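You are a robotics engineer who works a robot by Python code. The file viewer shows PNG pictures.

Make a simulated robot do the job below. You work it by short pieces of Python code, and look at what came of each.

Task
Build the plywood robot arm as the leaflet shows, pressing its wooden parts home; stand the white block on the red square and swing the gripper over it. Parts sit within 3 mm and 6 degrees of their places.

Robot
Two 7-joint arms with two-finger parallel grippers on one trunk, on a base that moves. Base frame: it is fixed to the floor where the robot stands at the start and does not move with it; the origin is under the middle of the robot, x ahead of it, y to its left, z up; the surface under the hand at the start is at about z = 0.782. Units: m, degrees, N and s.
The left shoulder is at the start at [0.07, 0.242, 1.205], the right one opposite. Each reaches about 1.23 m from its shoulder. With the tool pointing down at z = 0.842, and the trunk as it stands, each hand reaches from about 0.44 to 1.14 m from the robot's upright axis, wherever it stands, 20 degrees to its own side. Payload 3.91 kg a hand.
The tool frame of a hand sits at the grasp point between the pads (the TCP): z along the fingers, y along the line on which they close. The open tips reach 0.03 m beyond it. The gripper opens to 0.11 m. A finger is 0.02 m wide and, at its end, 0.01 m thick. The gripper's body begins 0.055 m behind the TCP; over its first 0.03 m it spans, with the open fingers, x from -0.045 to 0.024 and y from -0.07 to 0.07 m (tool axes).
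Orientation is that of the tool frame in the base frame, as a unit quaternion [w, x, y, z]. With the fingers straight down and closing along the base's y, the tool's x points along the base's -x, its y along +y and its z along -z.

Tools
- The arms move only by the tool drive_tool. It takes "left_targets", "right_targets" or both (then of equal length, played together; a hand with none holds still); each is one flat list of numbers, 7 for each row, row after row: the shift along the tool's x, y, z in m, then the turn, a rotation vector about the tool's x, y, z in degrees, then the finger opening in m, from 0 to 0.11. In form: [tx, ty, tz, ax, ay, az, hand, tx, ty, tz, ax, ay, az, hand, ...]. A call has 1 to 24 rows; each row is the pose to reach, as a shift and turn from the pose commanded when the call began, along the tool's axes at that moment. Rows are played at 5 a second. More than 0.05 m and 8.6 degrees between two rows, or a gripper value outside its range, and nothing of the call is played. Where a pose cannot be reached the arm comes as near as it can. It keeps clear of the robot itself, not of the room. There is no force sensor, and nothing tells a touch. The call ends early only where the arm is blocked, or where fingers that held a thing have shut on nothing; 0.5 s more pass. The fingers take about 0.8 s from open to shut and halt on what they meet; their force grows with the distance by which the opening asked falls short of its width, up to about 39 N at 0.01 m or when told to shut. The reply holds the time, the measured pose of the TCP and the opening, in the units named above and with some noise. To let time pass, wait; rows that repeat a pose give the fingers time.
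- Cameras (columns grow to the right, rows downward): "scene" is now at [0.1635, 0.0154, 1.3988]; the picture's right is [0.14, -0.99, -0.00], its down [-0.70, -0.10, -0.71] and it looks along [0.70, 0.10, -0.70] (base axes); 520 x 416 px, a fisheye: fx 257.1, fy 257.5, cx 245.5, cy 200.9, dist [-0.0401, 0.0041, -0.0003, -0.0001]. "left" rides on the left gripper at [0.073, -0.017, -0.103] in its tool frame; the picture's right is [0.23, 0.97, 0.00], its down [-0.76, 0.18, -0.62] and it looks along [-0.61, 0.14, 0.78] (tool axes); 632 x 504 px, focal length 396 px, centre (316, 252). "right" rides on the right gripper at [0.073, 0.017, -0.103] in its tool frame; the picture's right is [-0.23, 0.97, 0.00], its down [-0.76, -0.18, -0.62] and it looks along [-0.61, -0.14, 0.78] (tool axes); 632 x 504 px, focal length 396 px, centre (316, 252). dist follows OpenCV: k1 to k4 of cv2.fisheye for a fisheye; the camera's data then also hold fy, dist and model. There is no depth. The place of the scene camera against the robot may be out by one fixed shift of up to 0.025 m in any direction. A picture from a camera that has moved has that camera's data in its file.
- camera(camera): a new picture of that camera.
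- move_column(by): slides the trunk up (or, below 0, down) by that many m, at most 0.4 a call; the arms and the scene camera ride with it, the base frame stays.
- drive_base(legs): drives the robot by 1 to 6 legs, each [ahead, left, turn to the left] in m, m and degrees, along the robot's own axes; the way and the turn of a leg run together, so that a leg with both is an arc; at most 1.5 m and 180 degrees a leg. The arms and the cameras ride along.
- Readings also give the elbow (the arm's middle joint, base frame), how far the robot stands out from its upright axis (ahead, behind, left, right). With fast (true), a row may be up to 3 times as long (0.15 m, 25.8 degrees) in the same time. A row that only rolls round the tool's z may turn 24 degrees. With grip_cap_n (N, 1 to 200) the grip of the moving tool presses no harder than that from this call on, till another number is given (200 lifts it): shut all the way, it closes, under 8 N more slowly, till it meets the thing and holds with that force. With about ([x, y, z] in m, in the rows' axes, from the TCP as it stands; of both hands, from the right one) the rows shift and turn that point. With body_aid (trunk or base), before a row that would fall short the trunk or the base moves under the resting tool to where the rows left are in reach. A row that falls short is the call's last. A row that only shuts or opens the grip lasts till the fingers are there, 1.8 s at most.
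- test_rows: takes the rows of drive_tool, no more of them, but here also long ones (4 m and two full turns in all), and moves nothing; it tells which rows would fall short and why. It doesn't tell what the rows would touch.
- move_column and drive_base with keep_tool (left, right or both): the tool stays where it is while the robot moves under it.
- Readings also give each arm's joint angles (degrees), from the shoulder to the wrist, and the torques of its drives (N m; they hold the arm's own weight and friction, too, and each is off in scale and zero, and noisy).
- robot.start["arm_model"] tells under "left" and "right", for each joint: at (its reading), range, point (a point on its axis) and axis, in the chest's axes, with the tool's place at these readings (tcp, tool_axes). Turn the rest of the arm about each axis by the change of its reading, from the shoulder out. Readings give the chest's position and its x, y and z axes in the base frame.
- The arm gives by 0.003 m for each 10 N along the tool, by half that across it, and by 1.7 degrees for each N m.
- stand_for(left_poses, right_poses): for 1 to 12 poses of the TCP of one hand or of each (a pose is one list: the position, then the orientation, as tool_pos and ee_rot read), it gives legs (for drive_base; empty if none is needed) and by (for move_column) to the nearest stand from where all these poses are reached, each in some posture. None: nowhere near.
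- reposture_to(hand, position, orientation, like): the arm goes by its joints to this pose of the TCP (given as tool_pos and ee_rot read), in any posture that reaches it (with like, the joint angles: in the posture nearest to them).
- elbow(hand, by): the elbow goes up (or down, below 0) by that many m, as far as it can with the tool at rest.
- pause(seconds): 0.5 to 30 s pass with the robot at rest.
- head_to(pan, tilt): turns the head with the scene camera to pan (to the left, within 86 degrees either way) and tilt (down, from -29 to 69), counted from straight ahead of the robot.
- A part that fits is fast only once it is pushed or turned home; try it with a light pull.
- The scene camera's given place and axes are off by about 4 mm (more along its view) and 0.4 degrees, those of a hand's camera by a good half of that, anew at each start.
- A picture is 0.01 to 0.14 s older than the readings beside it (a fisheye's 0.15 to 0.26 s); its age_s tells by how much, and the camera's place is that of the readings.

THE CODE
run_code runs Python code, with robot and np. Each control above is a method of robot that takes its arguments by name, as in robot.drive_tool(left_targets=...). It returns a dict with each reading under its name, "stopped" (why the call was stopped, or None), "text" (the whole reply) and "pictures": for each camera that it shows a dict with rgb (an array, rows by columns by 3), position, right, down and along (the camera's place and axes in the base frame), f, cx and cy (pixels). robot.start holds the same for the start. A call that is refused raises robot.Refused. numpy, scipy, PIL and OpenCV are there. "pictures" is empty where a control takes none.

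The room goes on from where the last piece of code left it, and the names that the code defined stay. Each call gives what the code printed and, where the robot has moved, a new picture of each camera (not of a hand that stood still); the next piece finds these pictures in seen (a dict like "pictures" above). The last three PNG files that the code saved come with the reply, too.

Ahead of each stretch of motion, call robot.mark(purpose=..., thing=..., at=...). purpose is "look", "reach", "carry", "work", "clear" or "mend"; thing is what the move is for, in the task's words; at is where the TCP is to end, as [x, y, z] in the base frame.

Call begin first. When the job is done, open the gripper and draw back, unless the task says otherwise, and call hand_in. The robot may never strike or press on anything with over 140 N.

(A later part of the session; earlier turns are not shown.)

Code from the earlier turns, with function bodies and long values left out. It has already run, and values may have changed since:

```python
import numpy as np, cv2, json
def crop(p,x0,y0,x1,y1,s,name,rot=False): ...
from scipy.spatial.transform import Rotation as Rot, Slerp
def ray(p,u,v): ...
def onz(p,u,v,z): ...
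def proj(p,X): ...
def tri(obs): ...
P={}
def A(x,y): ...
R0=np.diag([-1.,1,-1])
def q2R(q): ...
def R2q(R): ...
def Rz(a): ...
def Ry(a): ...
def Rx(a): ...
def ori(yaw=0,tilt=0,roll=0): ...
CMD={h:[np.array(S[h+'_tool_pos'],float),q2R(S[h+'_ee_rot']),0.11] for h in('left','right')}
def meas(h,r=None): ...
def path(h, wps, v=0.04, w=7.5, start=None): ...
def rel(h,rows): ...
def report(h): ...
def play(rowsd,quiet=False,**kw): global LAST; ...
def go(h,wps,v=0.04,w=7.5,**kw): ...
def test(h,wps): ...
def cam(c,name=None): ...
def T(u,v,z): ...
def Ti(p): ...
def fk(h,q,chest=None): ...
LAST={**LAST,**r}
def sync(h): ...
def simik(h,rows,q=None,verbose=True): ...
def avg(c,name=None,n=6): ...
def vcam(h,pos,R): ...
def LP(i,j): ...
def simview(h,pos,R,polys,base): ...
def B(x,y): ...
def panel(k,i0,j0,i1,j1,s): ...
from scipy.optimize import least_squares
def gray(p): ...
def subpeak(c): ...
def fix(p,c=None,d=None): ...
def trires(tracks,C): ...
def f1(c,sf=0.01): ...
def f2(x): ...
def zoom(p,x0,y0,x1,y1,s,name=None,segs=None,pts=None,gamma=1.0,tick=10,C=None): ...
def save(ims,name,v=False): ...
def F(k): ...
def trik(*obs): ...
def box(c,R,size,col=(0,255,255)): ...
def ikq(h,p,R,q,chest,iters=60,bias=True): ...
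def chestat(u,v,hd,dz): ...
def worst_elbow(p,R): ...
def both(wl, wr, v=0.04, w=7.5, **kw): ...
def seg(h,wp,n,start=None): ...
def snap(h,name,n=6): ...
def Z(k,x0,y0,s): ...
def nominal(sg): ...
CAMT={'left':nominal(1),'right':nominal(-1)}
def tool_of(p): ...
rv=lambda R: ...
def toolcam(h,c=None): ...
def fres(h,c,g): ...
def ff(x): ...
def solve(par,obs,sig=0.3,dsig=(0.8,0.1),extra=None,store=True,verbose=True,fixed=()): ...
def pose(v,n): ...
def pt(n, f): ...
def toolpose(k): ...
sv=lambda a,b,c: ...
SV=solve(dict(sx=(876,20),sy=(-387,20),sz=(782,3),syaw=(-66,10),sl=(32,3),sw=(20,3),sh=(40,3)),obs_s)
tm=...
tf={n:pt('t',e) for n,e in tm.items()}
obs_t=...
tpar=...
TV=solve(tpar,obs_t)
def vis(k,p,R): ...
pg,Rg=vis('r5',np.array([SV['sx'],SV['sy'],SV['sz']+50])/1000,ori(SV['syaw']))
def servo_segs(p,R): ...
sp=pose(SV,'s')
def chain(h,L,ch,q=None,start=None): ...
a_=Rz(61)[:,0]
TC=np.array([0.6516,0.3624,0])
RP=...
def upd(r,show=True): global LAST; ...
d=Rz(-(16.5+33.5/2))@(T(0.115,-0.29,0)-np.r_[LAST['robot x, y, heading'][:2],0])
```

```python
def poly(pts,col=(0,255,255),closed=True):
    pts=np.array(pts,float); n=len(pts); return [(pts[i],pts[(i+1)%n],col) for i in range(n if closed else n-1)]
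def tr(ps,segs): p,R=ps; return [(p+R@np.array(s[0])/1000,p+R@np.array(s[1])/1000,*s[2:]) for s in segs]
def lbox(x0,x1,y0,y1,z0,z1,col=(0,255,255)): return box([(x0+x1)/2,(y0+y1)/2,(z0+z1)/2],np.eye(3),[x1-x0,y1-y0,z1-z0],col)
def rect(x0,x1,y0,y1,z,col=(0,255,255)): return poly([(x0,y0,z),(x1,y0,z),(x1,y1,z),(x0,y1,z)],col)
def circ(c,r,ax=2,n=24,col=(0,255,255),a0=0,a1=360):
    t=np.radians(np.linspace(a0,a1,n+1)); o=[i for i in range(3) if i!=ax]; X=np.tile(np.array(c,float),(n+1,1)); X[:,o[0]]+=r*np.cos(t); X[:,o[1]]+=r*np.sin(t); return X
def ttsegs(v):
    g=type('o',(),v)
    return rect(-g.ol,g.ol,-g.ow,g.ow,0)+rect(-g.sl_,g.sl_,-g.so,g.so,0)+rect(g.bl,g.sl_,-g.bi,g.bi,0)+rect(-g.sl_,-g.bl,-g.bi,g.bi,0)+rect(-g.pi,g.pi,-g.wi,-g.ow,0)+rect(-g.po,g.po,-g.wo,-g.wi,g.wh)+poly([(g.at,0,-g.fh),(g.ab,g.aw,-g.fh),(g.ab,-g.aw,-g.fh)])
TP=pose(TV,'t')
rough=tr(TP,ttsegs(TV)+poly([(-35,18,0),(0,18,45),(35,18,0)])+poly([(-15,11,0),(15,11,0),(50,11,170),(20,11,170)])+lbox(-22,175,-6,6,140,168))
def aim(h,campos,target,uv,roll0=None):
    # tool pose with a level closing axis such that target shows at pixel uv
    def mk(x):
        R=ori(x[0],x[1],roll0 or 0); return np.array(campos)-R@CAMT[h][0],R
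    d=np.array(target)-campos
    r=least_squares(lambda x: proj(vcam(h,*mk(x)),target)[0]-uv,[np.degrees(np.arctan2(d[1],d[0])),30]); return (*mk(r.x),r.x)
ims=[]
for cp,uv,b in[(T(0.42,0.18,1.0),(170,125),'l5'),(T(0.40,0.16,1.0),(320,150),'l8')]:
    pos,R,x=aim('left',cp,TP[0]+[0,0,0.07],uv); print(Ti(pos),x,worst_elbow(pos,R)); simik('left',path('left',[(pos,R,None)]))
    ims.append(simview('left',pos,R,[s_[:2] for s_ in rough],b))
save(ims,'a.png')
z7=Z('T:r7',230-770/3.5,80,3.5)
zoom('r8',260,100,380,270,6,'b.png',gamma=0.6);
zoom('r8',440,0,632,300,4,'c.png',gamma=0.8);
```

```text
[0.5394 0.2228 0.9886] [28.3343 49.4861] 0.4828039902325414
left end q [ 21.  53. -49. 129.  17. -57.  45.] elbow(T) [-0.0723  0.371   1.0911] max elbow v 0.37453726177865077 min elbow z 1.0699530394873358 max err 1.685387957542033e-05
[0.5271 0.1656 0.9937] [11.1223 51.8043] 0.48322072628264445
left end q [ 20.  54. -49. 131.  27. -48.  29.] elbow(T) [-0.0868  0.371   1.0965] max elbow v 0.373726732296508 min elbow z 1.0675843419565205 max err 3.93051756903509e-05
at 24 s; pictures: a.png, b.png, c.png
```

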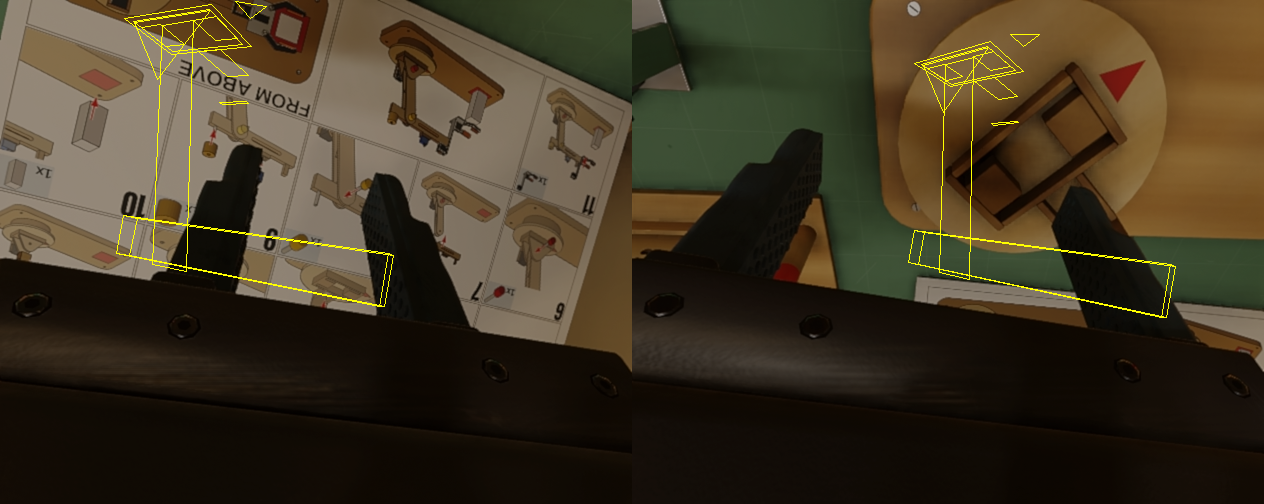

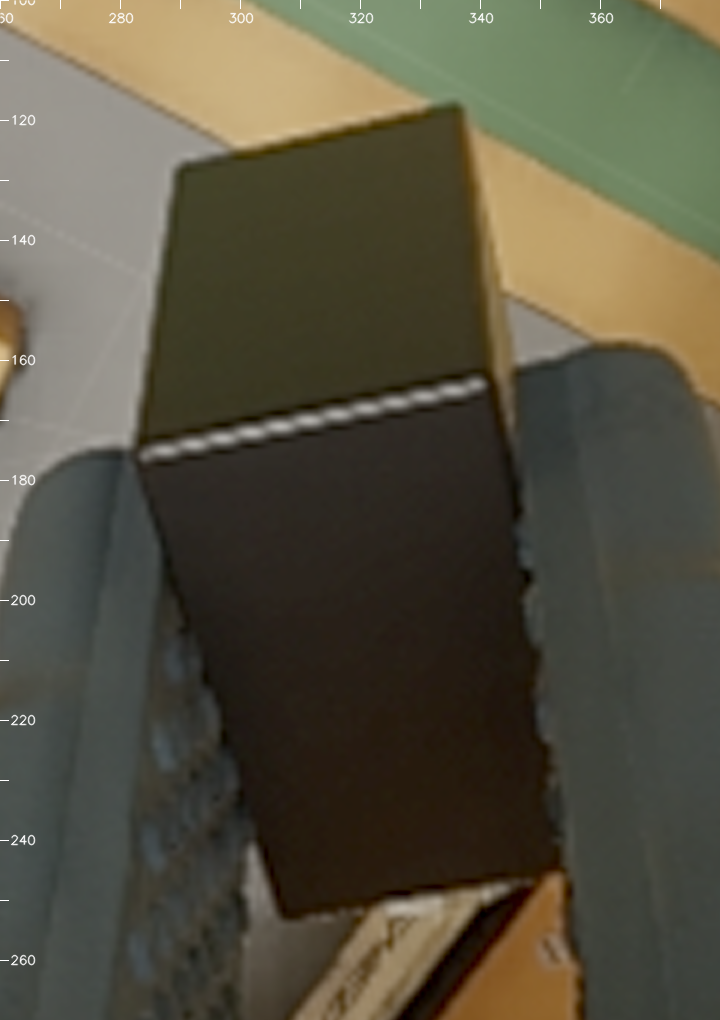

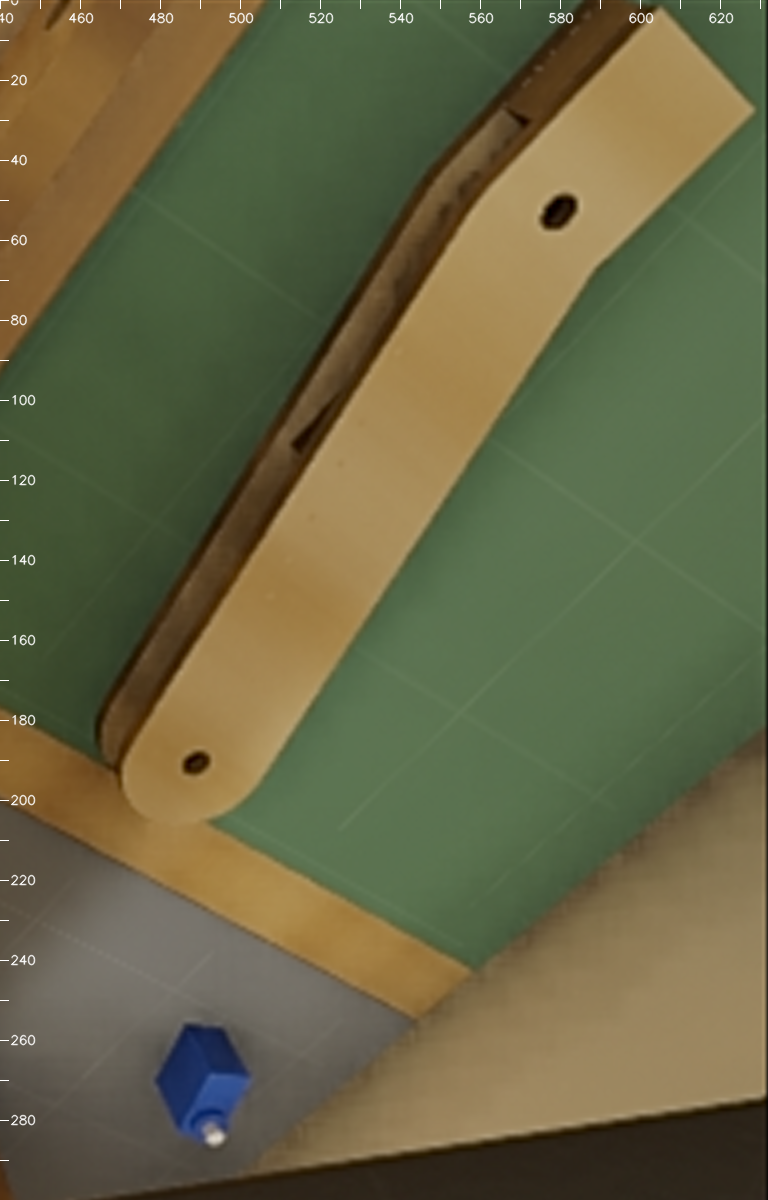

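```python
def toolcam(h,c=None):
    p=vcam(h,np.zeros(3),R0); p['cam']=h; return fix(p,c)   # 'upright' hand frame: x away from the camera, z up the fingers
z8=Z('T:r8',260,100,6)
SH=solve(dict(sx=(0,3),sy=(0,0.2),sz=(-50,1.0),syaw=(0,0.3),srx=(0,0.3),sry=(0,0.4),sl=(32.5,.3),sw=(19.4,.3),sh=(40.4,.4)),[(*z8(176,164),sv(-1,-1,0)),(*z8(462,100),sv(-1,1,0)),(*z8(133,451),sv(-1,-1,1)),(*z8(491,374),sv(-1,1,1)),(*z8(284,921),sv(1,-1,1)),(*z8(566,870),sv(1,1,1))])
def mul(a,b): return a[0]+a[1]@b[0],a[1]@b[1]
def inv(a): return -a[1].T@a[0],a[1].T
def tool_for(goal,inhand):
    p,R=mul(goal,inv(inhand)); return p,R@R0
def held(k,inhand):
    p,R=toolpose(k); return mul((p,R@R0),inhand)
def loc(x,y,z,yaw=0): return (np.array([x,y,z],float)/1000,Rz(yaw))
sgoal=mul(TP,loc(0,-44.2,-11.7,90)); pt_,Rt_=tool_for(sgoal,pose(SH,'s')); print(pt_,rv(Rt_@R0))
lp,lR,x=aim('left',T(0.385,0.205,1.0),TP[0]+[0,0,0.07],(310,150)); print(Ti(lp),x)
o=simik('left',path('left',[(lp,lR,None)]))
robot.mark(purpose='carry',thing='black servo',at=[float(x) for x in pt_])
both((lp,lR,0.11),([0.83,0.13,1.0],ori(-55),None)); print(Ti(LAST['left_elbow']))
snap('right','r9');snap('left','l9')
go('right',[(pt_+[0,0,0.05],Rt_,None)],w=8.4)
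snap('right','r10');snap('left','l10')
zoom('r9',0,0,632,330,2.5,'a.png')
sg=tr(TP,ttsegs(TV))+servo_segs(*held('r10',pose(SH,'s')))
save([zoom('r10',200,50,460,330,3.5,segs=sg,gamma=0.7),zoom('l10',250,10,430,230,4,segs=sg,gamma=0.7)],'b.png')
```

```text
sx=-1.87±0.41, sy=0.20±0.12, sz=-51.80±0.85, syaw=-0.18±0.19, srx=0.05±0.14, sry=-0.11±0.23, sl=32.58±0.24, sw=18.96±0.15, sh=40.05±0.37 | rms px 1.13
  large: [(5, 'T:r8', 354.3, 245.0, [3.8, -0.3])]
[0.6718 0.3995 0.8845] [   0.0855    0.1168 -118.584 ]
[0.512  0.197  0.9947] [ 5.009 52.255]
left end q [ 19.  59. -47. 130.  38. -40.  18.] elbow(T) [-0.1134  0.386   1.1315] max elbow v 0.3859578977189094 min elbow z 1.0715393004944227 max err 3.619483122212819e-05
left pos [0.4329 0.3328 0.995 ] err mm [-3.3  0.   0.3] rot err [-0.01 -0.16 -0.03] grip 0.1102 
   q [18.3, 59.0, -46.6, 129.6, 37.9, -39.9, 17.4] tau [27.97, 32.42, 16.34, 12.4, -0.14, 1.17, 0.42] t 26.8
right pos [0.8276 0.13   1.0005] err mm [-2.4  0.   0.5] rot err [ 0.35 -0.31  0.33] grip 0.019 
   q [64.9, 52.8, -81.9, 110.9, -109.1, 83.8, -16.7] tau [41.01, 3.82, 17.09, 8.3, -0.14, -0.32, 0.57] t 26.8
[-0.1161  0.3851  1.1275]
right pos [0.6732 0.3994 0.9344] err mm [ 1.4 -0.1 -0.1] rot err [-0.   -0.19 -0.08] grip 0.019 
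   q [61.4, 19.3, -78.3, 83.8, -117.4, 88.0, 51.2] tau [51.9, -7.06, 17.14, 11.4, -0.27, -0.39, 0.68] t 28.9
at 29 s; pictures: scene, right, left, a.png, b.png
```

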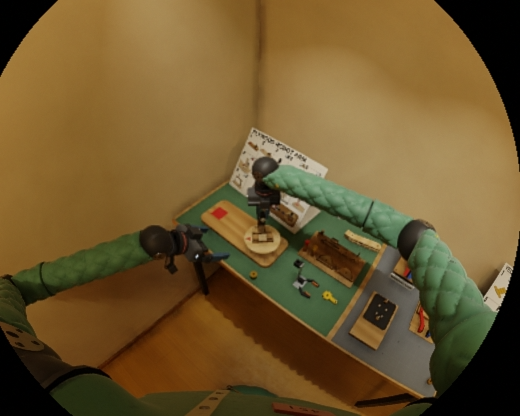

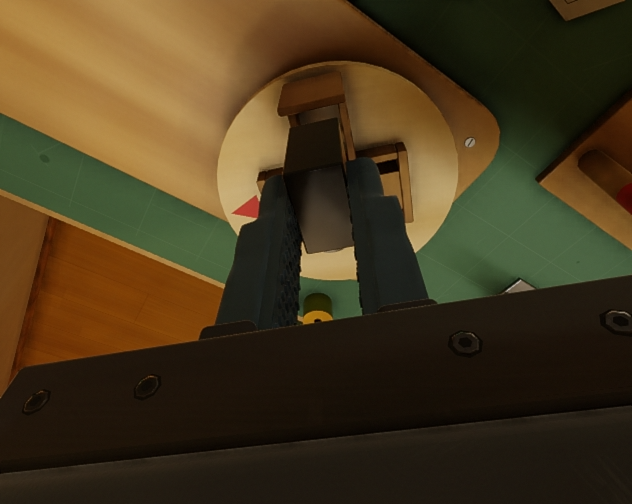

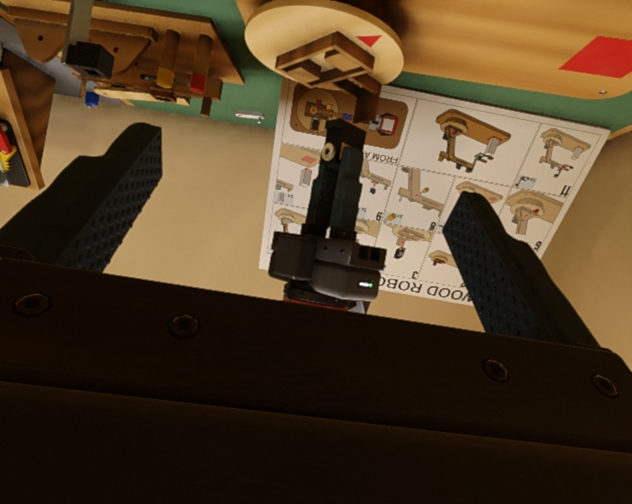

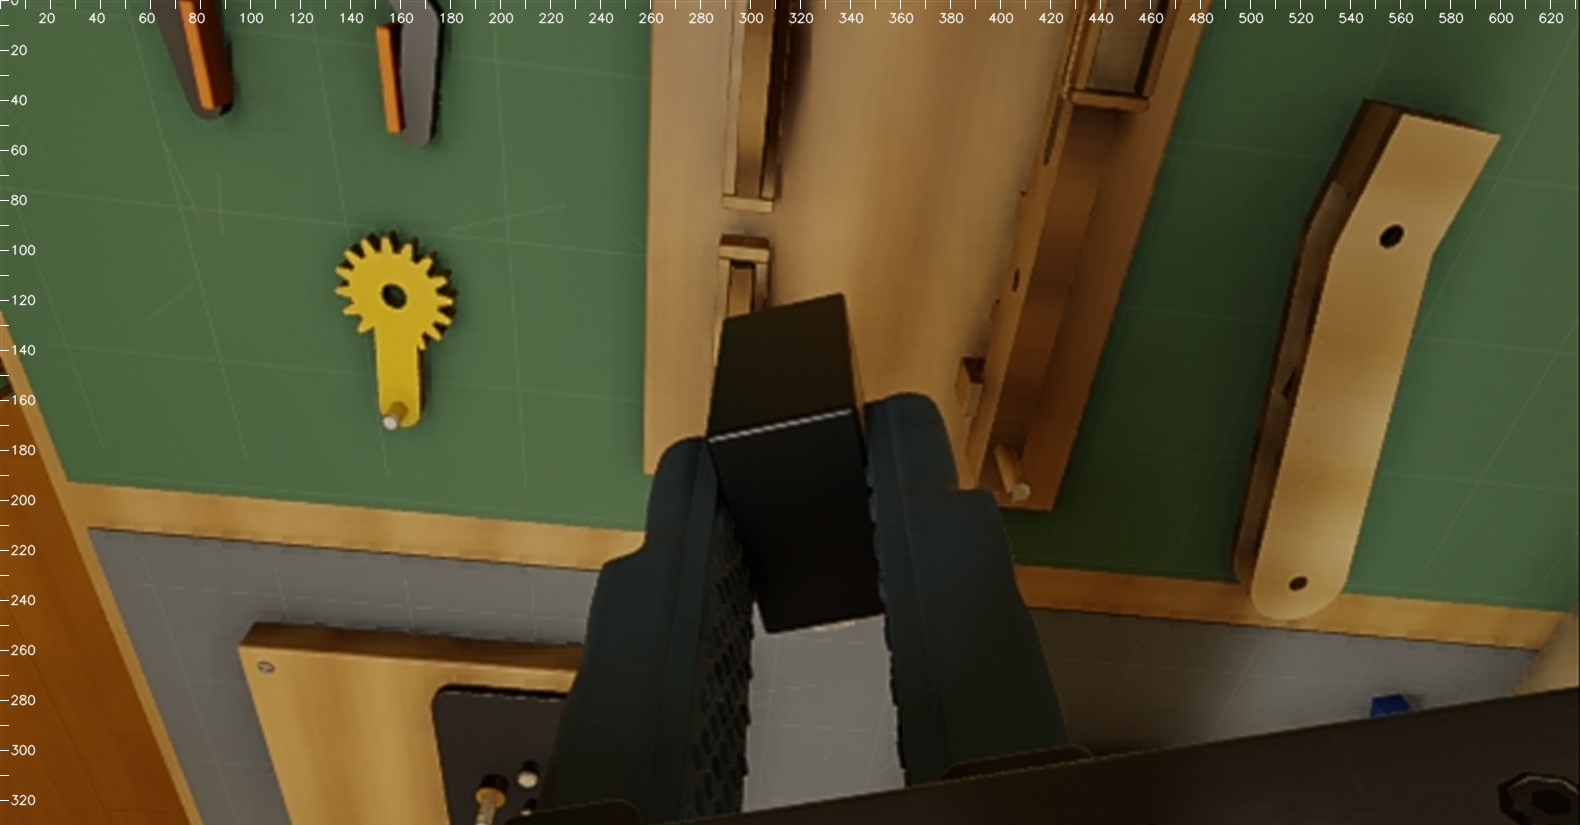

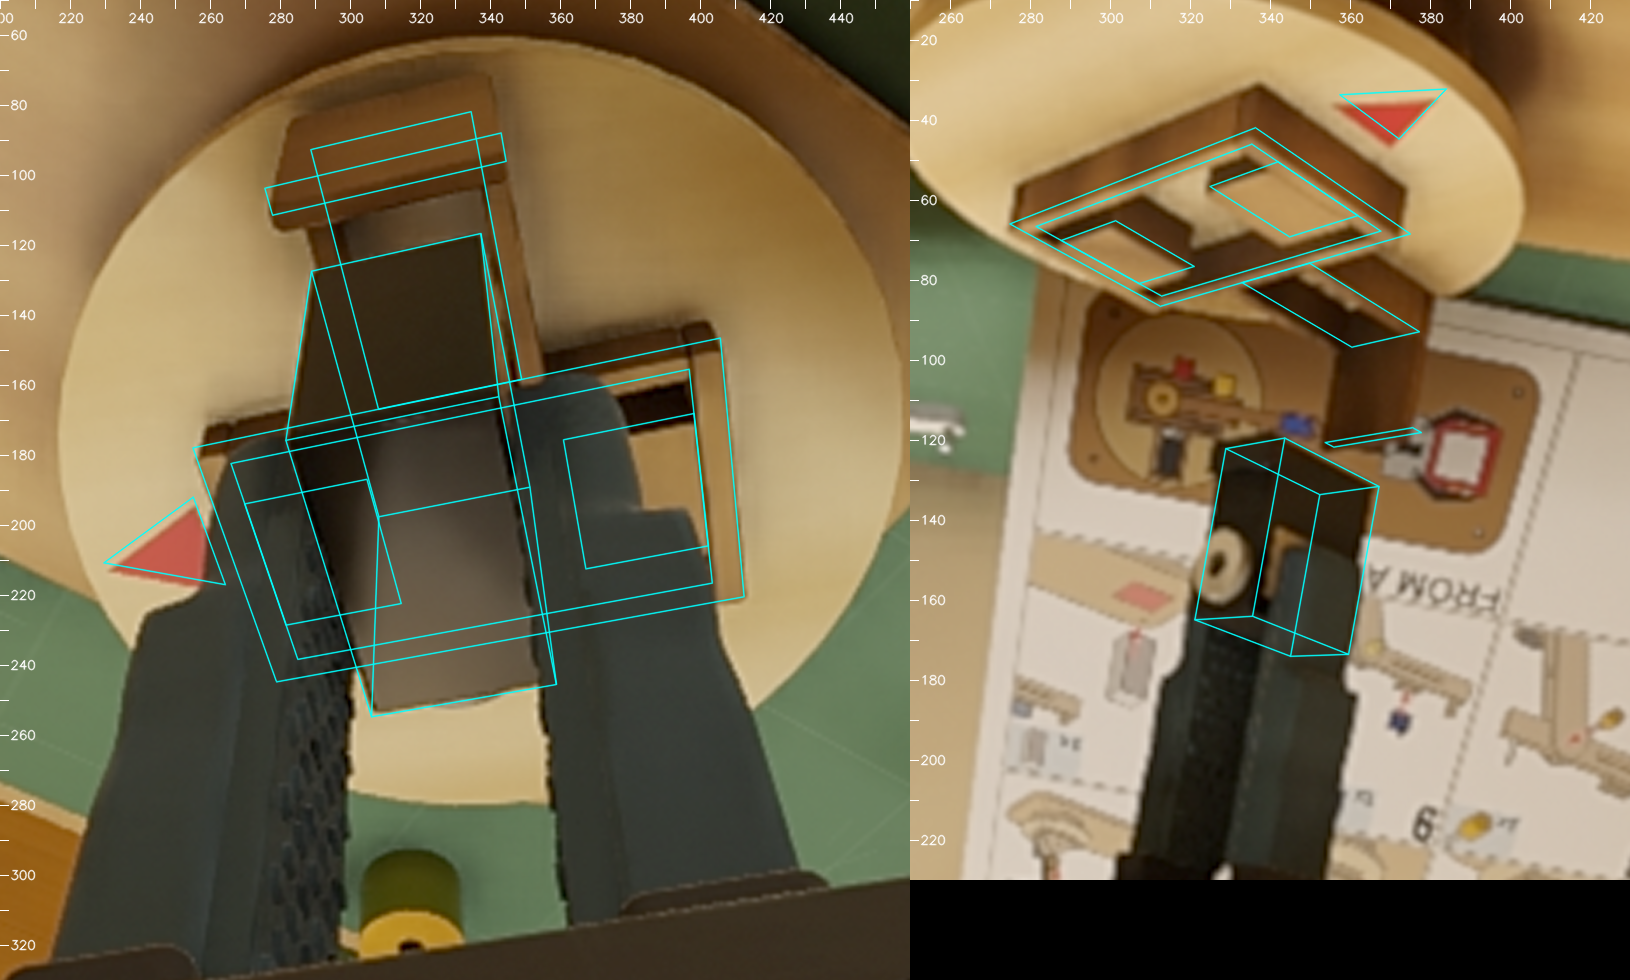

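```python
zoom('r10',215,55,485,235,6,'a.png',gamma=0.6)
zoom('l10',260,20,400,180,8,'b.png',gamma=0.55)
zoom('l8',260,0,540,240,5,'c.png',gamma=0.7);
```

```text
at 29 s; pictures: a.png, b.png, c.png
```

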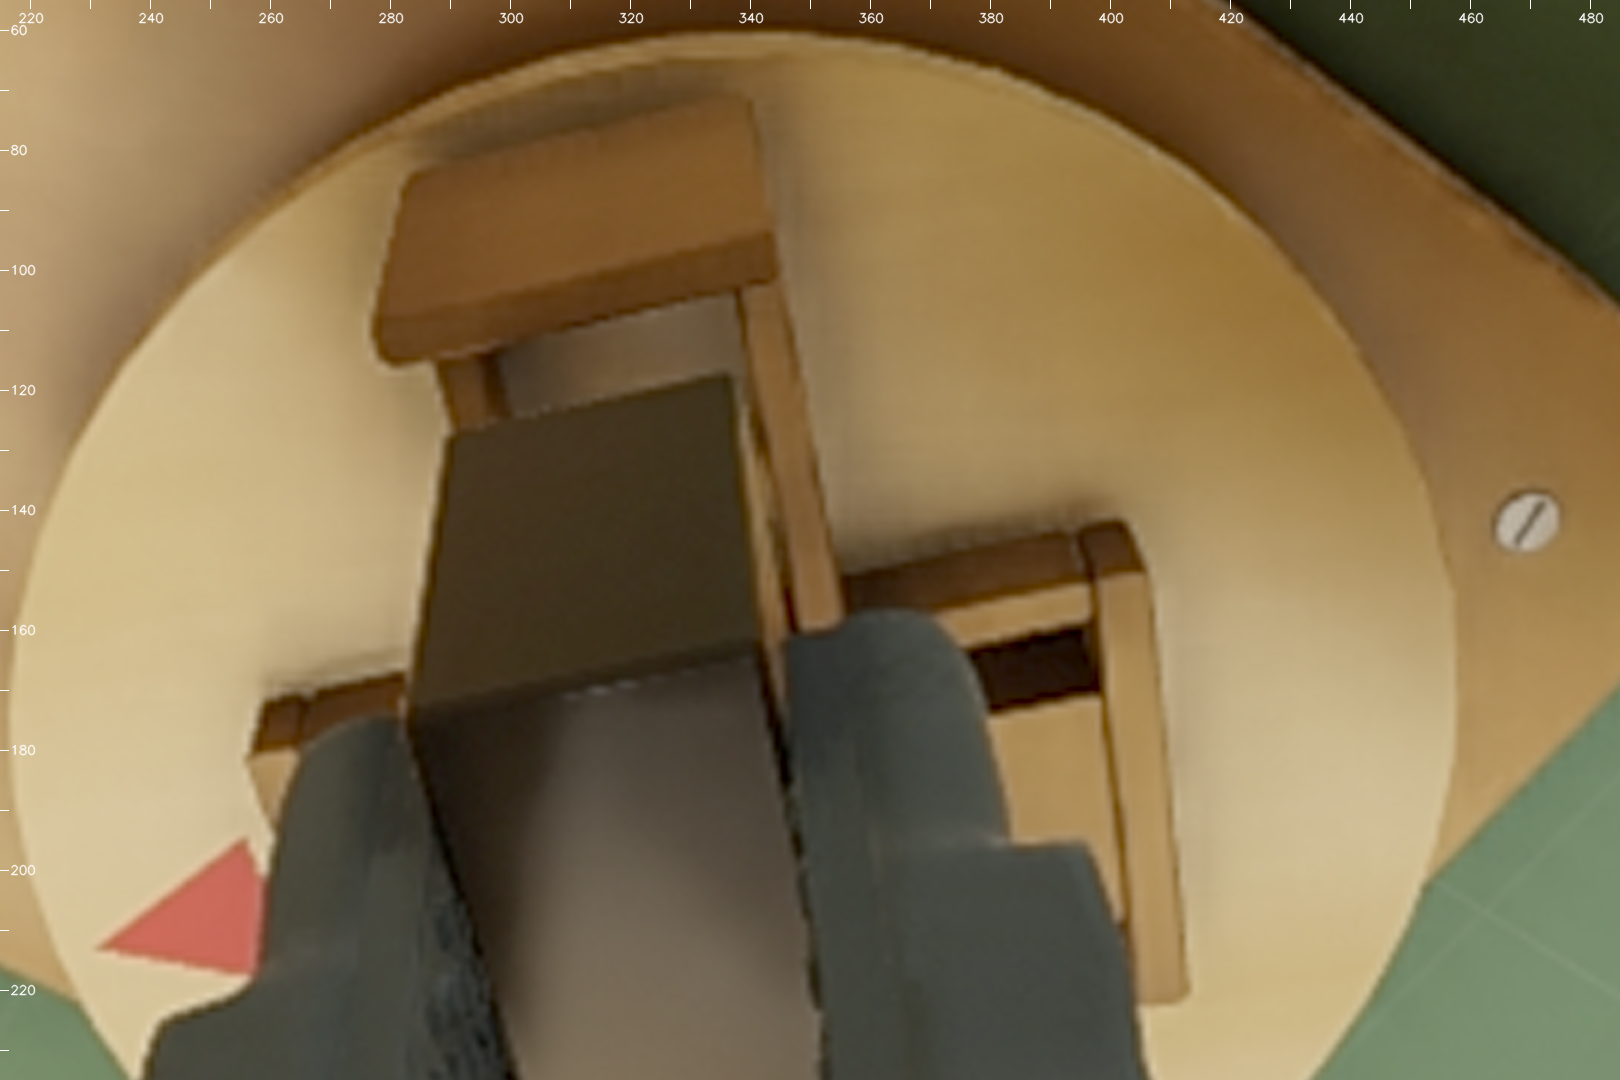

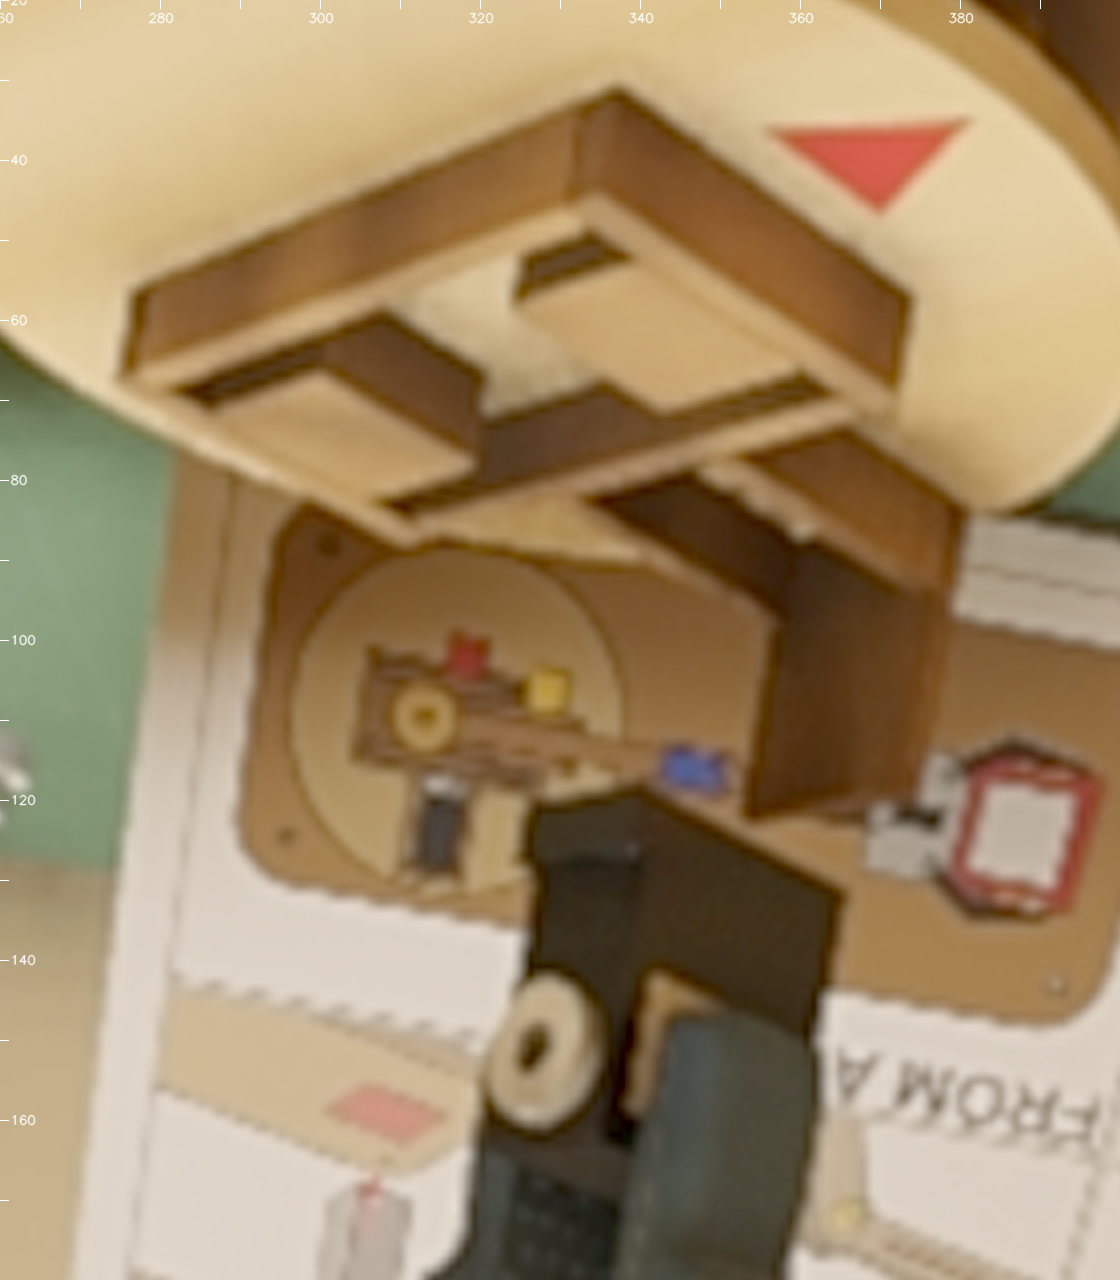

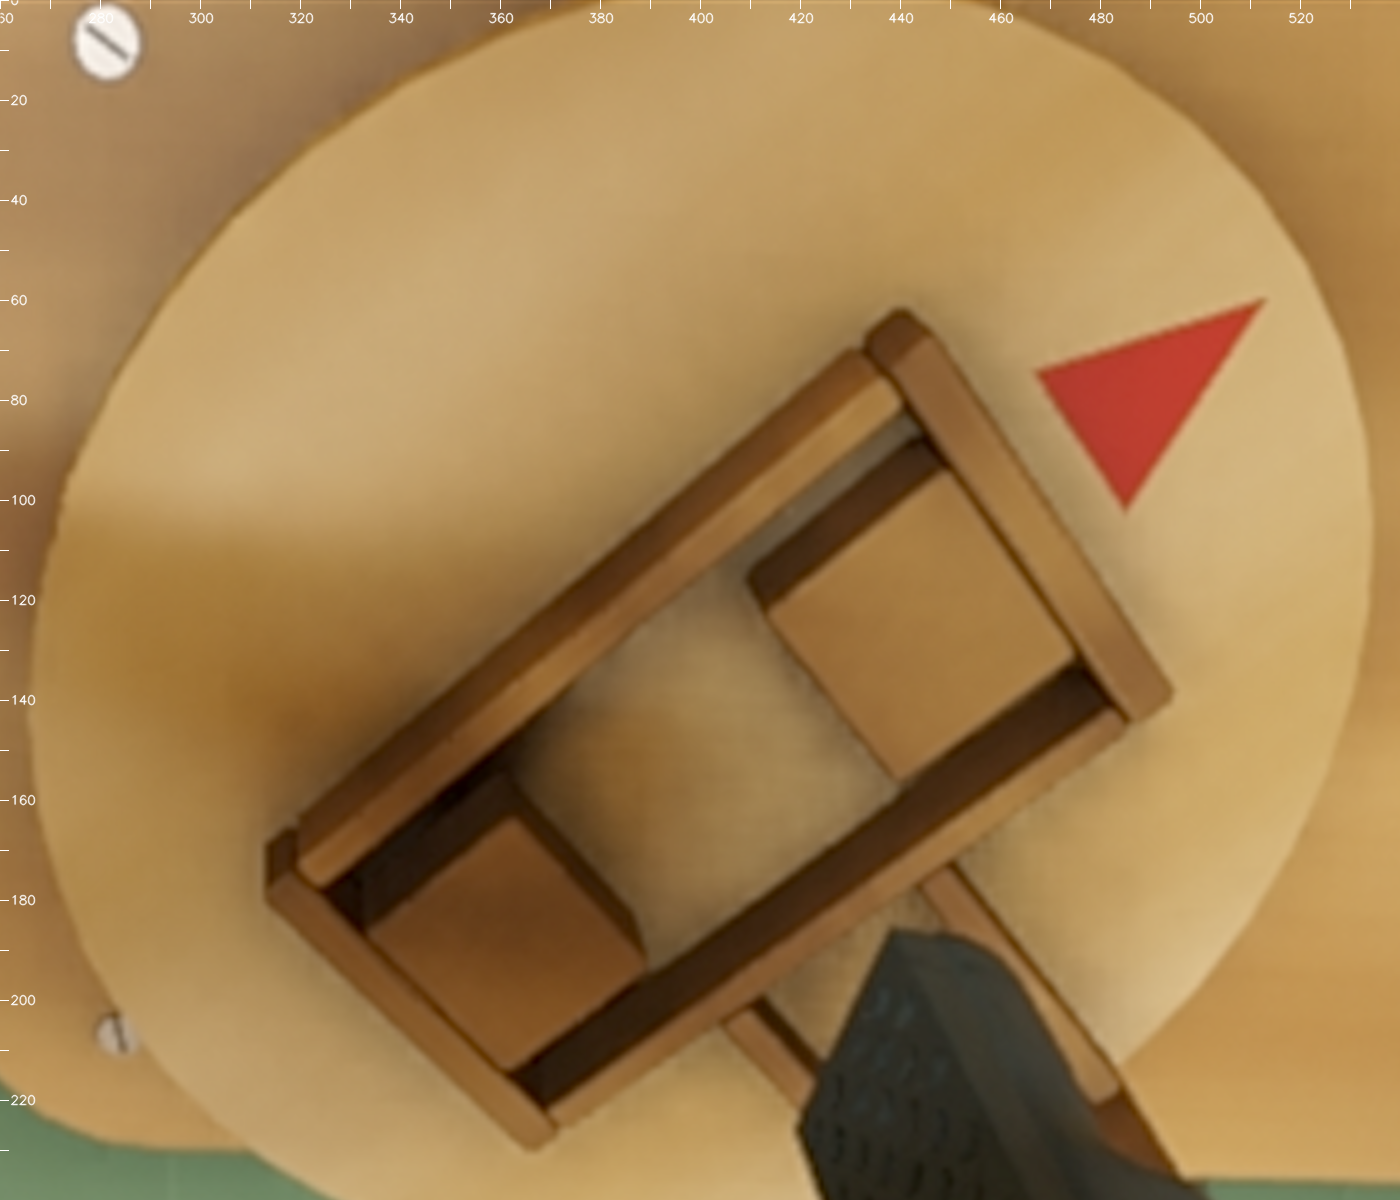

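```python
def gripmask(k,grow=4):
    p=P[k]; h=p['cam']; m=np.zeros((504,632),np.uint8)
    if h=='scene': return m
    c=toolcam(h); g=p.get('grip',0.11)/2
    for s_ in(-1,1):
        for (t,z0,z1,hx) in((0.012,-0.0305,-0.012,0.0105),(0.0185,-0.0135,0.06,0.0115)):
            X=np.array([[x,s_*y,z] for x in(-hx,hx) for y in(g-0.0003,g+t) for z in(z0,z1)])
            cv2.fillConvexPoly(m,cv2.convexHull(np.round(proj(c,X)).astype(np.int32)),1)
    pl=[(0,250),(632,348),(632,504),(0,504)] if h=='left' else [(0,358),(632,266),(632,504),(0,504)]
    cv2.fillConvexPoly(m,np.array(pl,np.int32),1)
    return cv2.dilate(m,np.ones((2*grow+1,2*grow+1),np.uint8))
def hullmask(k,ptsets,grow=3):
    m=np.zeros((504,632),np.uint8); c=toolcam(P[k[2:]]['cam']) if k.startswith('T:') else F(k)
    for X in ptsets: cv2.fillConvexPoly(m,cv2.convexHull(np.round(proj(c,np.array(X))).astype(np.int32)),1)
    return cv2.dilate(m,np.ones((2*grow+1,2*grow+1),np.uint8))
def segpts(segs): return np.array([s_[i] for s_ in segs for i in(0,1)])
def edges(k,fns,v,r=2.5,step=4,mask=None,thr=2.0,sig=0.5,end=2.5,grow=3):
    kk=k[2:] if k.startswith('T:') else k; p=P[kk]; c=toolcam(p['cam']) if k.startswith('T:') else F(k)
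    im=np.asarray(p['rgb'],np.float32); m=gripmask(kk,grow)
    if mask is not None: m=m|mask
    out=[]; ts=np.arange(-r-0.5,r+0.51,0.25)
    for fn in fns:
        uv=proj(c,fn(v)); L=np.r_[0,np.cumsum(np.linalg.norm(np.diff(uv,axis=0),axis=1))]
        if L[-1]<2*end: continue
        for s_ in np.linspace(end,L[-1]-end,max(2,int((L[-1]-2*end)/step)+1)):
            i=min(np.searchsorted(L,s_,side='right')-1,len(uv)-2); d=(uv[i+1]-uv[i])/max(L[i+1]-L[i],1e-9); x=uv[i]+d*(s_-L[i]); n=np.array([-d[1],d[0]])
            if not(r+2<x[0]<im.shape[1]-r-3 and r+2<x[1]<im.shape[0]-r-3) or m[int(round(x[1])),int(round(x[0]))]: continue
            G=x+ts[:,None,None]*n+np.array([-1.5,-0.5,0.5,1.5])[None,:,None]*d
            pr=cv2.remap(im,G[...,0].astype(np.float32),G[...,1].astype(np.float32),cv2.INTER_CUBIC).mean(1)
            g=np.linalg.norm(pr[4:]-pr[:-4],axis=1); tt=ts[2:-2]; j=np.argmax(g)
            if j in(0,len(g)-1) or g[j]<thr: continue
            t=tt[j]+0.25*0.5*(g[j-1]-g[j+1])/(g[j-1]-2*g[j]+g[j+1]-1e-9); y=x+n*t
            out.append((k,float(y[0]),float(y[1]),fn,sig))
    return out
tm.update(o1='(ol,ow,0)',o1b='(ol,ow,-fh)',o2b='(ol,-ow,-fh)',o3b='(-ol,-ow,-fh)',o4b='(-ol,ow,-fh)',wb='(po,-wo,-fh)',w3b='(-po,-wo,-fh)',r1b='(-bl,bi,-fh)',f2b='(bl,bi,-fh)')
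tf.update({n:pt('t',e) for n,e in tm.items() if n not in tf})
a=Z('r10',215,55,6); b=Z('l10',260,20,8); c=Z('l8',260,0,5)
def ob(z,d,fs): return [(*z(*xy),fs[n]) for n,xy in d.items()]
obs_t=[o for i,o in enumerate(obs_t) if i not in(10,32)]
obs_t+=ob(a,dict(tip=(94,949),b2=(247,835),w=(369,322),w2=(382,369),w3=(775,230),w4=(781,279),wb=(405,173),w3b=(752,91),o3=(1149,570),o3b=(1128,515),o4=(1192,1000),r3=(1100,693),s4=(1092,623),o2=(245,755),o2b=(262,701)),tf)
obs_t+=ob(b,dict(tip=(974,118),b1=(762,129),b2=(880,216),o1b=(620,84),o1=(597,191),o2b=(915,294),o4b=(131,293),o4=(116,377),r1=(319,371),r2=(477,461),f2=(514,303),f3=(666,415),r1b=(383,309),s3=(846,397),s1=(590,227)),tf)
obs_t+=ob(c,dict(tip=(1269,298),b1=(1034,372),b2=(1126,515),f1=(944,467),f2=(767,612),f3=(900,785),f4=(1076,654),r1=(514,815),r2=(651,966),r3=(508,1072),o3=(532,1155),o4=(262,893),s1=(905,400),s2=(320,889),s3=(1113,704),s4=(542,1107),f2b=(744,577)),tf)
TV=solve(tpar,obs_t,verbose=False); TV['dr']=68
def rimfn(k,v,half=100):
    p,R=pose(dict(v),'t'); d=R.T@(F(k)['position']-p); a0=np.degrees(np.arctan2(-d[1],-d[0]))
    return pt('t',f'circ((0,0,-fh),dr,2,60,a0={a0-half},a1={a0+half})')
rim=sum([edges(k,[rimfn(k,TV)],dict(TV),r=4,step=20,thr=12) for k in('l6','l7','l8','r10')],[])
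tpar['dr']=(68,3)
TV=solve(tpar,obs_t+rim); TP=pose(dict(TV),'t')
SH=solve(dict(sx=(0,3),sy=(0,0.2),sz=(-50,1.5),syaw=(0,0.3),srx=(0,0.3),sry=(0,0.4),sl=(32.5,.3),sw=(19.4,.3),sh=(40.4,.4)),[(*z8(176,164),sv(-1,-1,0)),(*z8(462,100),sv(-1,1,0)),(*z8(133,451),sv(-1,-1,1)),(*z8(491,374),sv(-1,1,1)),(*z8(284,921),sv(1,-1,1))])
def show(ps,ref=None):
    p,R=mul(inv(ref or TP),ps); print(np.round(p*1000,2),'ypr',np.round(Rot.from_matrix(R).as_euler('ZYX',degrees=True),2))
show(held('r10',pose(SH,'s')))
def onplane(k,u,v,ps,ax,val):
    o,d=ray(toolcam(P[k[2:]]['cam']) if k.startswith('T:') else F(k),u,v); p,R=ps; o=R.T@(o-p)*1000; d=R.T@d; return o+d*(val-o[ax])/d[ax]
hs=held('r10',pose(SH,'s'))
print('servo corners seen by left', onplane(*b(848,893),hs,1,-9.7),onplane(*b(645,783),hs,1,-9.7),onplane(*b(530,803),hs,1,9.7),onplane(*b(536,1050),hs,1,0))
```

```text
tx=650.85±0.47, ty=362.13±0.42, tz=847.08±0.68, tyaw=151.23±0.06, at=64.21±0.21, ab=45.43±0.15, aw=8.78±0.06, fh=11.03±0.11, sl_=34.62±0.11, bi=11.71±0.05, bl=15.15±0.07, ol=39.51±0.13, ow=22.61±0.08, so=18.83±0.08, po=14.06±0.06, pi=10.70±0.10, wo=63.76±0.20, wi=60.42±0.20, wh=23.46±0.19, dr=67.79±0.21 | rms px 0.61
  large: [(29, 'l7', 398.8, 184.5, [0.2, 1.2]), (66, 'l10', 374.4, 56.8, [1.0, 0.2]), (67, 'l10', 276.4, 56.6, [0.1, -1.1]), (72, 'l10', 343.2, 71.9, [0.0, -1.1]), (73, 'l10', 307.9, 58.6, [-5.3, -4.3]), (88, 'l8', 441.0, 80.0, [-0.0, 1.2]), (92, 'l8', 408.8, 115.4, [-0.2, -1.1]), (125, 'l8', 282.6, 205.6, [3.3])]
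   l10 [-0.44  0.36  0.83  0.05  0.01  0.01]
   l6 [ 0.76 -0.71 -0.44  0.12 -0.03 -0.02]
   l7 [-0.17  0.23 -0.14  0.11 -0.02  0.04]
   l8 [ 0.17 -0.21  0.22  0.11  0.01  0.04]
   r10 [-0.26  0.29 -0.41 -0.13  0.18 -0.06]
sx=-1.59±0.43, sy=0.25±0.12, sz=-52.54±0.89, syaw=0.21±0.18, srx=-0.01±0.14, sry=-0.13±0.22, sl=32.59±0.25, sw=19.20±0.15, sh=40.25±0.35 | rms px 0.12
[ -0.29 -42.61  34.37] ypr [90.27 -0.03 -0.08]
servo corners seen by left [-15.6723  -9.7      2.4586] [19.0794 -9.7     1.5878] [18.8184  9.7     1.2957] [19.604   0.     31.1723]
at 29 s; pictures: none, as the robot has not moved
```

```python
obs_t=[o for i,o in enumerate(obs_t) if i!=73]
def lines(n,pts,closed=False):
    return [pt(n,f'[{pts[i]},{pts[(i+1)%len(pts)]}]') for i in range(len(pts) if closed else len(pts)-1)]
def boxedges(n,v,k,x0,x1,y0,y1,z0,z1,sil=False,skipbottom=False):
    """visible edges of a box given by expressions"""
    c=toolcam(P[k[2:]]['cam']) if k.startswith('T:') else F(k); p,R=pose(dict(v),n); o=R.T@(c['position']-p)*1000
    E=[[x0,x1],[y0,y1],[z0,z1]]; val=[[eval(str(e),globals(),dict(v)) for e in ee] for ee in E]
    vis_=[[o[a]<val[a][0],o[a]>val[a][1]] for a in range(3)]; out=[]
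    for ax in range(3):
        a,b=[i for i in range(3) if i!=ax]
        for i in(0,1):
            for j in(0,1):
                nv=int(vis_[a][i])+int(vis_[b][j])
                if nv==0 or(sil and nv==2) or (skipbottom and b==2 and j==0): continue
                q=[[None]*3,[None]*3]
                for e in(0,1): q[e][ax]=E[ax][e];q[e][a]=E[a][i];q[e][b]=E[b][j]
                out.append(pt(n,'[(%s,%s,%s),(%s,%s,%s)]'%(*q[0],*q[1])))
    return out
ARROW=lines('t',[tm['tip'],tm['b1'],tm['b2']],True)
def const(v,**free):
    d={n:(x,0) for n,x in v.items() if not n.startswith('_')}
    for n,s_ in free.items(): d[n]=(v.get(n,0),s_)
    return d
def drawobs(im,obs,x0,y0,s):
    for o in obs: cv2.circle(im,(int(round((o[1]-x0)*s)),int(round((o[2]-y0)*s))),2,(255,0,255),-1)
    return im
def locate_tt(k,occ=(),yaw=0,r0=6,rim=True,verbose=True):
    v=dict(TV); g=type('o',(),v); ps=pose(v,'t')
    m=hullmask(k,occ); mp=m|hullmask(k,[segpts(tr(ps,lbox(-15,15,-65,-23,-12,0)+lbox(-15,15,-65,-60,0,24)))])
    for r_ in(r0,2.5,1.5):
        o=edges(k,ARROW,dict(v),r=min(r_,4),step=3,mask=m,thr=10,end=5,sig=0.3)
        if rim: o+=edges(k,[rimfn(k,v,110)],dict(v),r=r_,step=12,mask=mp,thr=12,sig=0.4)
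        fr=boxedges('t',v,k,'-ol','ol','-ow','ow','-fh',0,sil=r_>2)
        if r_<2: fr+=lines('t',[tm['s1'],tm['s2']])+lines('t',[tm['s3'],tm['s4']])+lines('t',[tm[n] for n in('f1','f2','f3','f4')])+lines('t',['(-sl_,bi,0)']+[tm[n] for n in('r1','r2','r3')])
        if r_<3: o+=edges(k,fr,dict(v),r=r_,step=7,mask=mp,thr=6)+edges(k,lines('t',[tm[n] for n in('wb','w','w2','w4','w3','w3b')]),dict(v),r=r_,step=6,mask=m,thr=6)
        v=solve(const(TV,**({'tyaw':yaw} if yaw else {})),o,dsig=(1.5,0.15),verbose=verbose and r_<2)
    return v,o
def step_to(h,k,goal,inhand,rot=True):
    p,R=vis(k,*tool_for(goal,inhand))
    if not rot:
        p=P[k]['cmd'][0]+goal[0]-held(k,inhand)[0]; R=P[k]['cmd'][1]
    return p,R
SH['sz']=-51.8;SH['sx']=-1.9;SH.pop('_s',None); IH=pose(SH,'s')
p_,R_=step_to('right','r10',mul(TP,loc(0,-43.35,4,90)),IH,False)
go('right',[(p_+[0,0,0.018],R_,None),(p_,R_,None)],v=0.012)
snap('right','r11');snap('left','l11')
v,o=locate_tt('r11',[segpts(servo_segs(*held('r11',IH)))]); show(held('r11',IH))
P['l11']['delta']=None
def same(k,ref):
    for n in('position','right','down','along','delta'): P[k][n]=P[ref].get(n)
    print('shift',np.round(cv2.phaseCorrelate(gray(P[ref])[20:190,440:620],gray(P[k])[20:190,440:620])[0],2))
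same('l11','l10')
sg=tr(TP,ttsegs(TV))+servo_segs(*held('r11',IH))
save([drawobs(zoom('r11',200,50,480,330,3.3,segs=sg,gamma=0.7),o,200,50,3.3),zoom('l11',270,20,400,170,6,segs=sg,gamma=0.6)],'b.png')
```

```text
right pos [0.6711 0.3995 0.9026] err mm [-0.6 -0.5 -0.8] rot err [-0.1  -0.24  0.02] grip 0.019 
   q [60.1, 18.5, -79.3, 81.7, -118.6, 85.9, 50.4] tau [52.61, -6.61, 16.12, 12.96, -0.28, -0.17, 0.76] t 30.3
 | rms px 0.40
  large: [(14, 'r11', 413.5, 179.8, [-1.0])]
   r11 [-1.16 -0.64  0.06 -0.16  0.09 -0.  ]
[  1.59 -42.16   3.84] ypr [90.32 -0.12  0.07]
shift [-0.12  0.09]
at 30 s; pictures: scene, right, b.png
```

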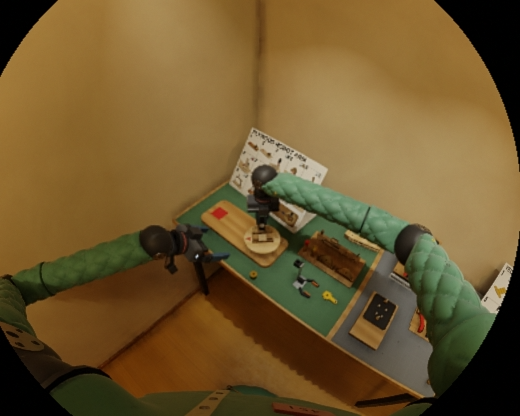

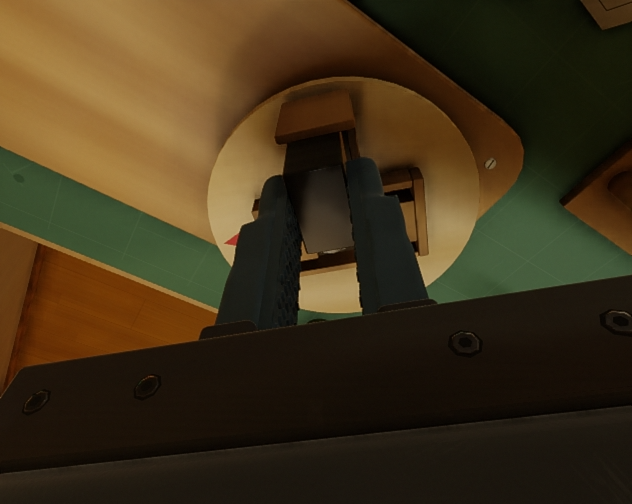

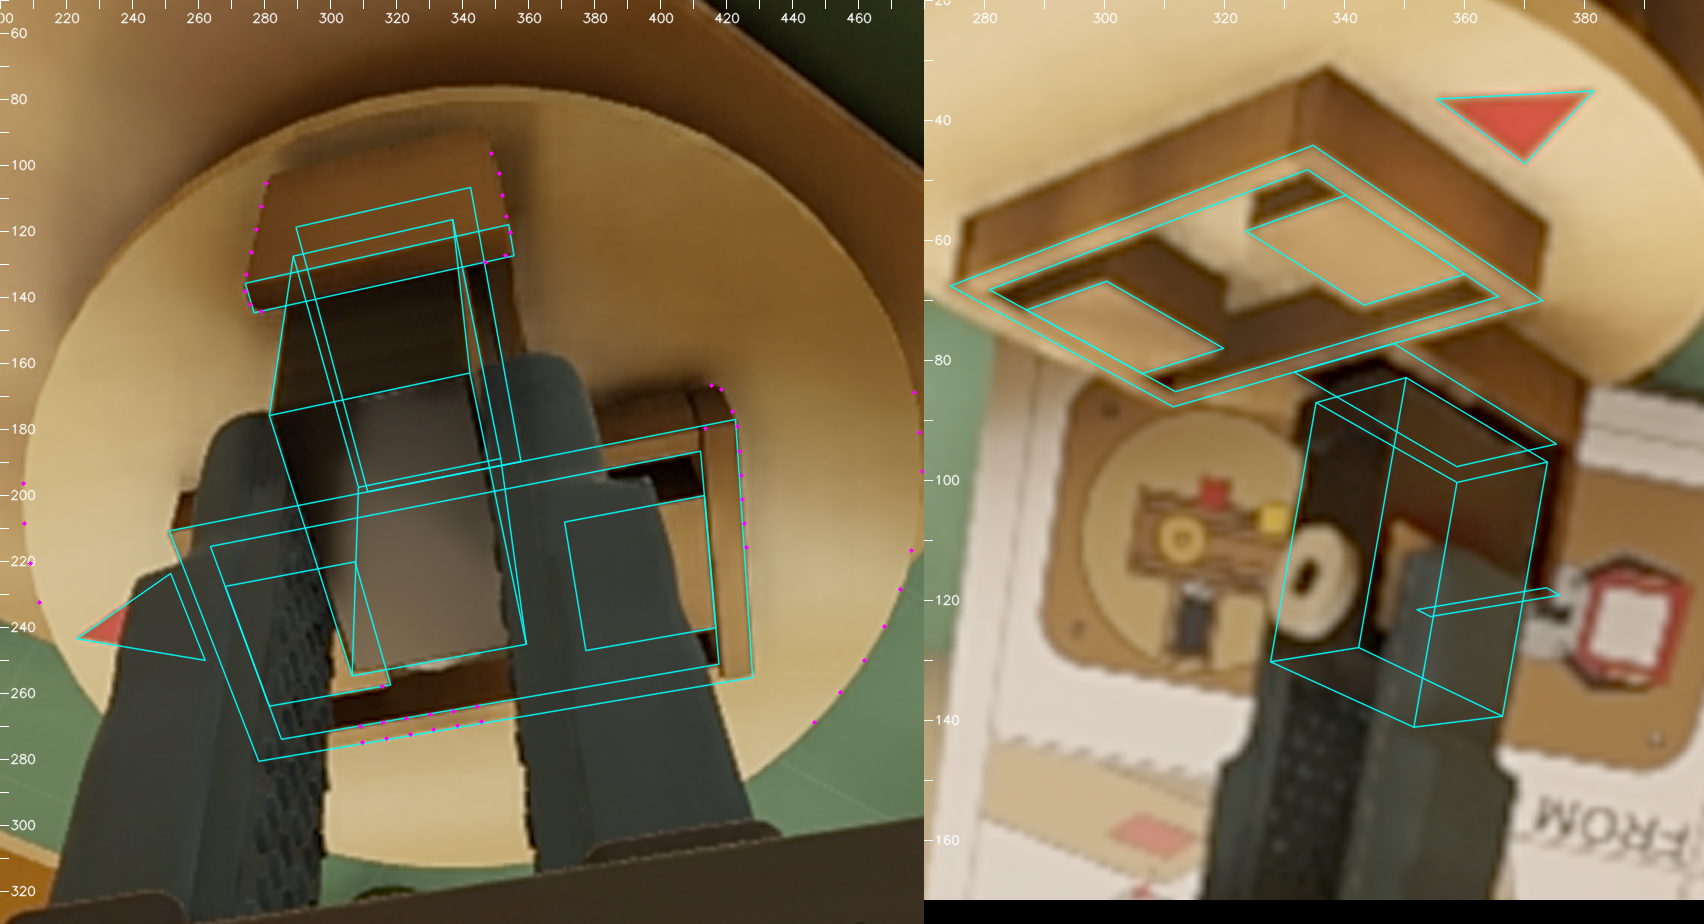

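```python
def now(h,k,inhand):
    """pose of the held part now: picture k plus the change of the tool reading since"""
    tp,tR=toolpose(k); mp,mR=P[k]['meas']; p,R=meas(h)
    return mul((tp+p-mp,(R@mR.T)@tR@R0),inhand)
def nowl(h,k,inhand,ref=None): return mul(inv(ref or TP),now(h,k,inhand))[0]*1000
def nudge(h,d,ref=None,v=0.006,g=None,**kw):
    return go(h,[(CMD[h][0]+(ref or TP)[1]@np.array(d,float)/1000,None,g)],v=v,**kw)
nudge('right',[-1.6,-1.2,-2]); e=nowl('right','r11',IH); print(e)
if abs(e[0])<0.8 and abs(e[1]+43.35)<0.8:
    nudge('right',[-e[0]*0.7,-(e[1]+43.35)*0.7,-11.5-e[2]],v=0.004); print(nowl('right','r11',IH))
snap('right','r12');snap('left','l12');same('l12','l10')
v,o=locate_tt('r12',[segpts(servo_segs(*held('r12',IH)))]); show(held('r12',IH))
sg=tr(TP,ttsegs(TV))+servo_segs(*held('r12',IH))
save([drawobs(zoom('r12',200,50,480,330,3.3,segs=sg,gamma=0.7),o,200,50,3.3),zoom('l12',270,20,400,170,6,segs=sg,gamma=0.6)],'b.png')
```

```text
right pos [0.673  0.4006 0.8999] err mm [-0.7  0.3 -1.5] rot err [-0.22 -0.05  0.08] grip 0.019 
   q [60.0, 18.4, -79.2, 81.2, -118.4, 85.9, 50.0] tau [52.75, -6.32, 16.28, 10.94, -0.53, -0.55, 0.51] t 30.7
[  0.5594 -43.8574   1.133 ]
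right pos [0.6734 0.3992 0.8905] err mm [-0.5 -0.6  1.7] rot err [-0.06 -0.09  0.08] grip 0.019 
   q [59.6, 18.2, -79.6, 80.4, -118.9, 85.1, 49.8] tau [51.83, -7.49, 16.28, 11.23, -0.51, -0.66, 0.65] t 31.8
[ -0.4283 -42.9646  -8.2622]
shift [-0.03  0.02]
 | rms px 0.39
   r12 [ 0.06 -1.28  1.19 -0.14  0.21 -0.17]
[  0.46 -43.33  -8.65] ypr [90.24 -0.25  0.02]
at 32 s; pictures: scene, right, b.png
```

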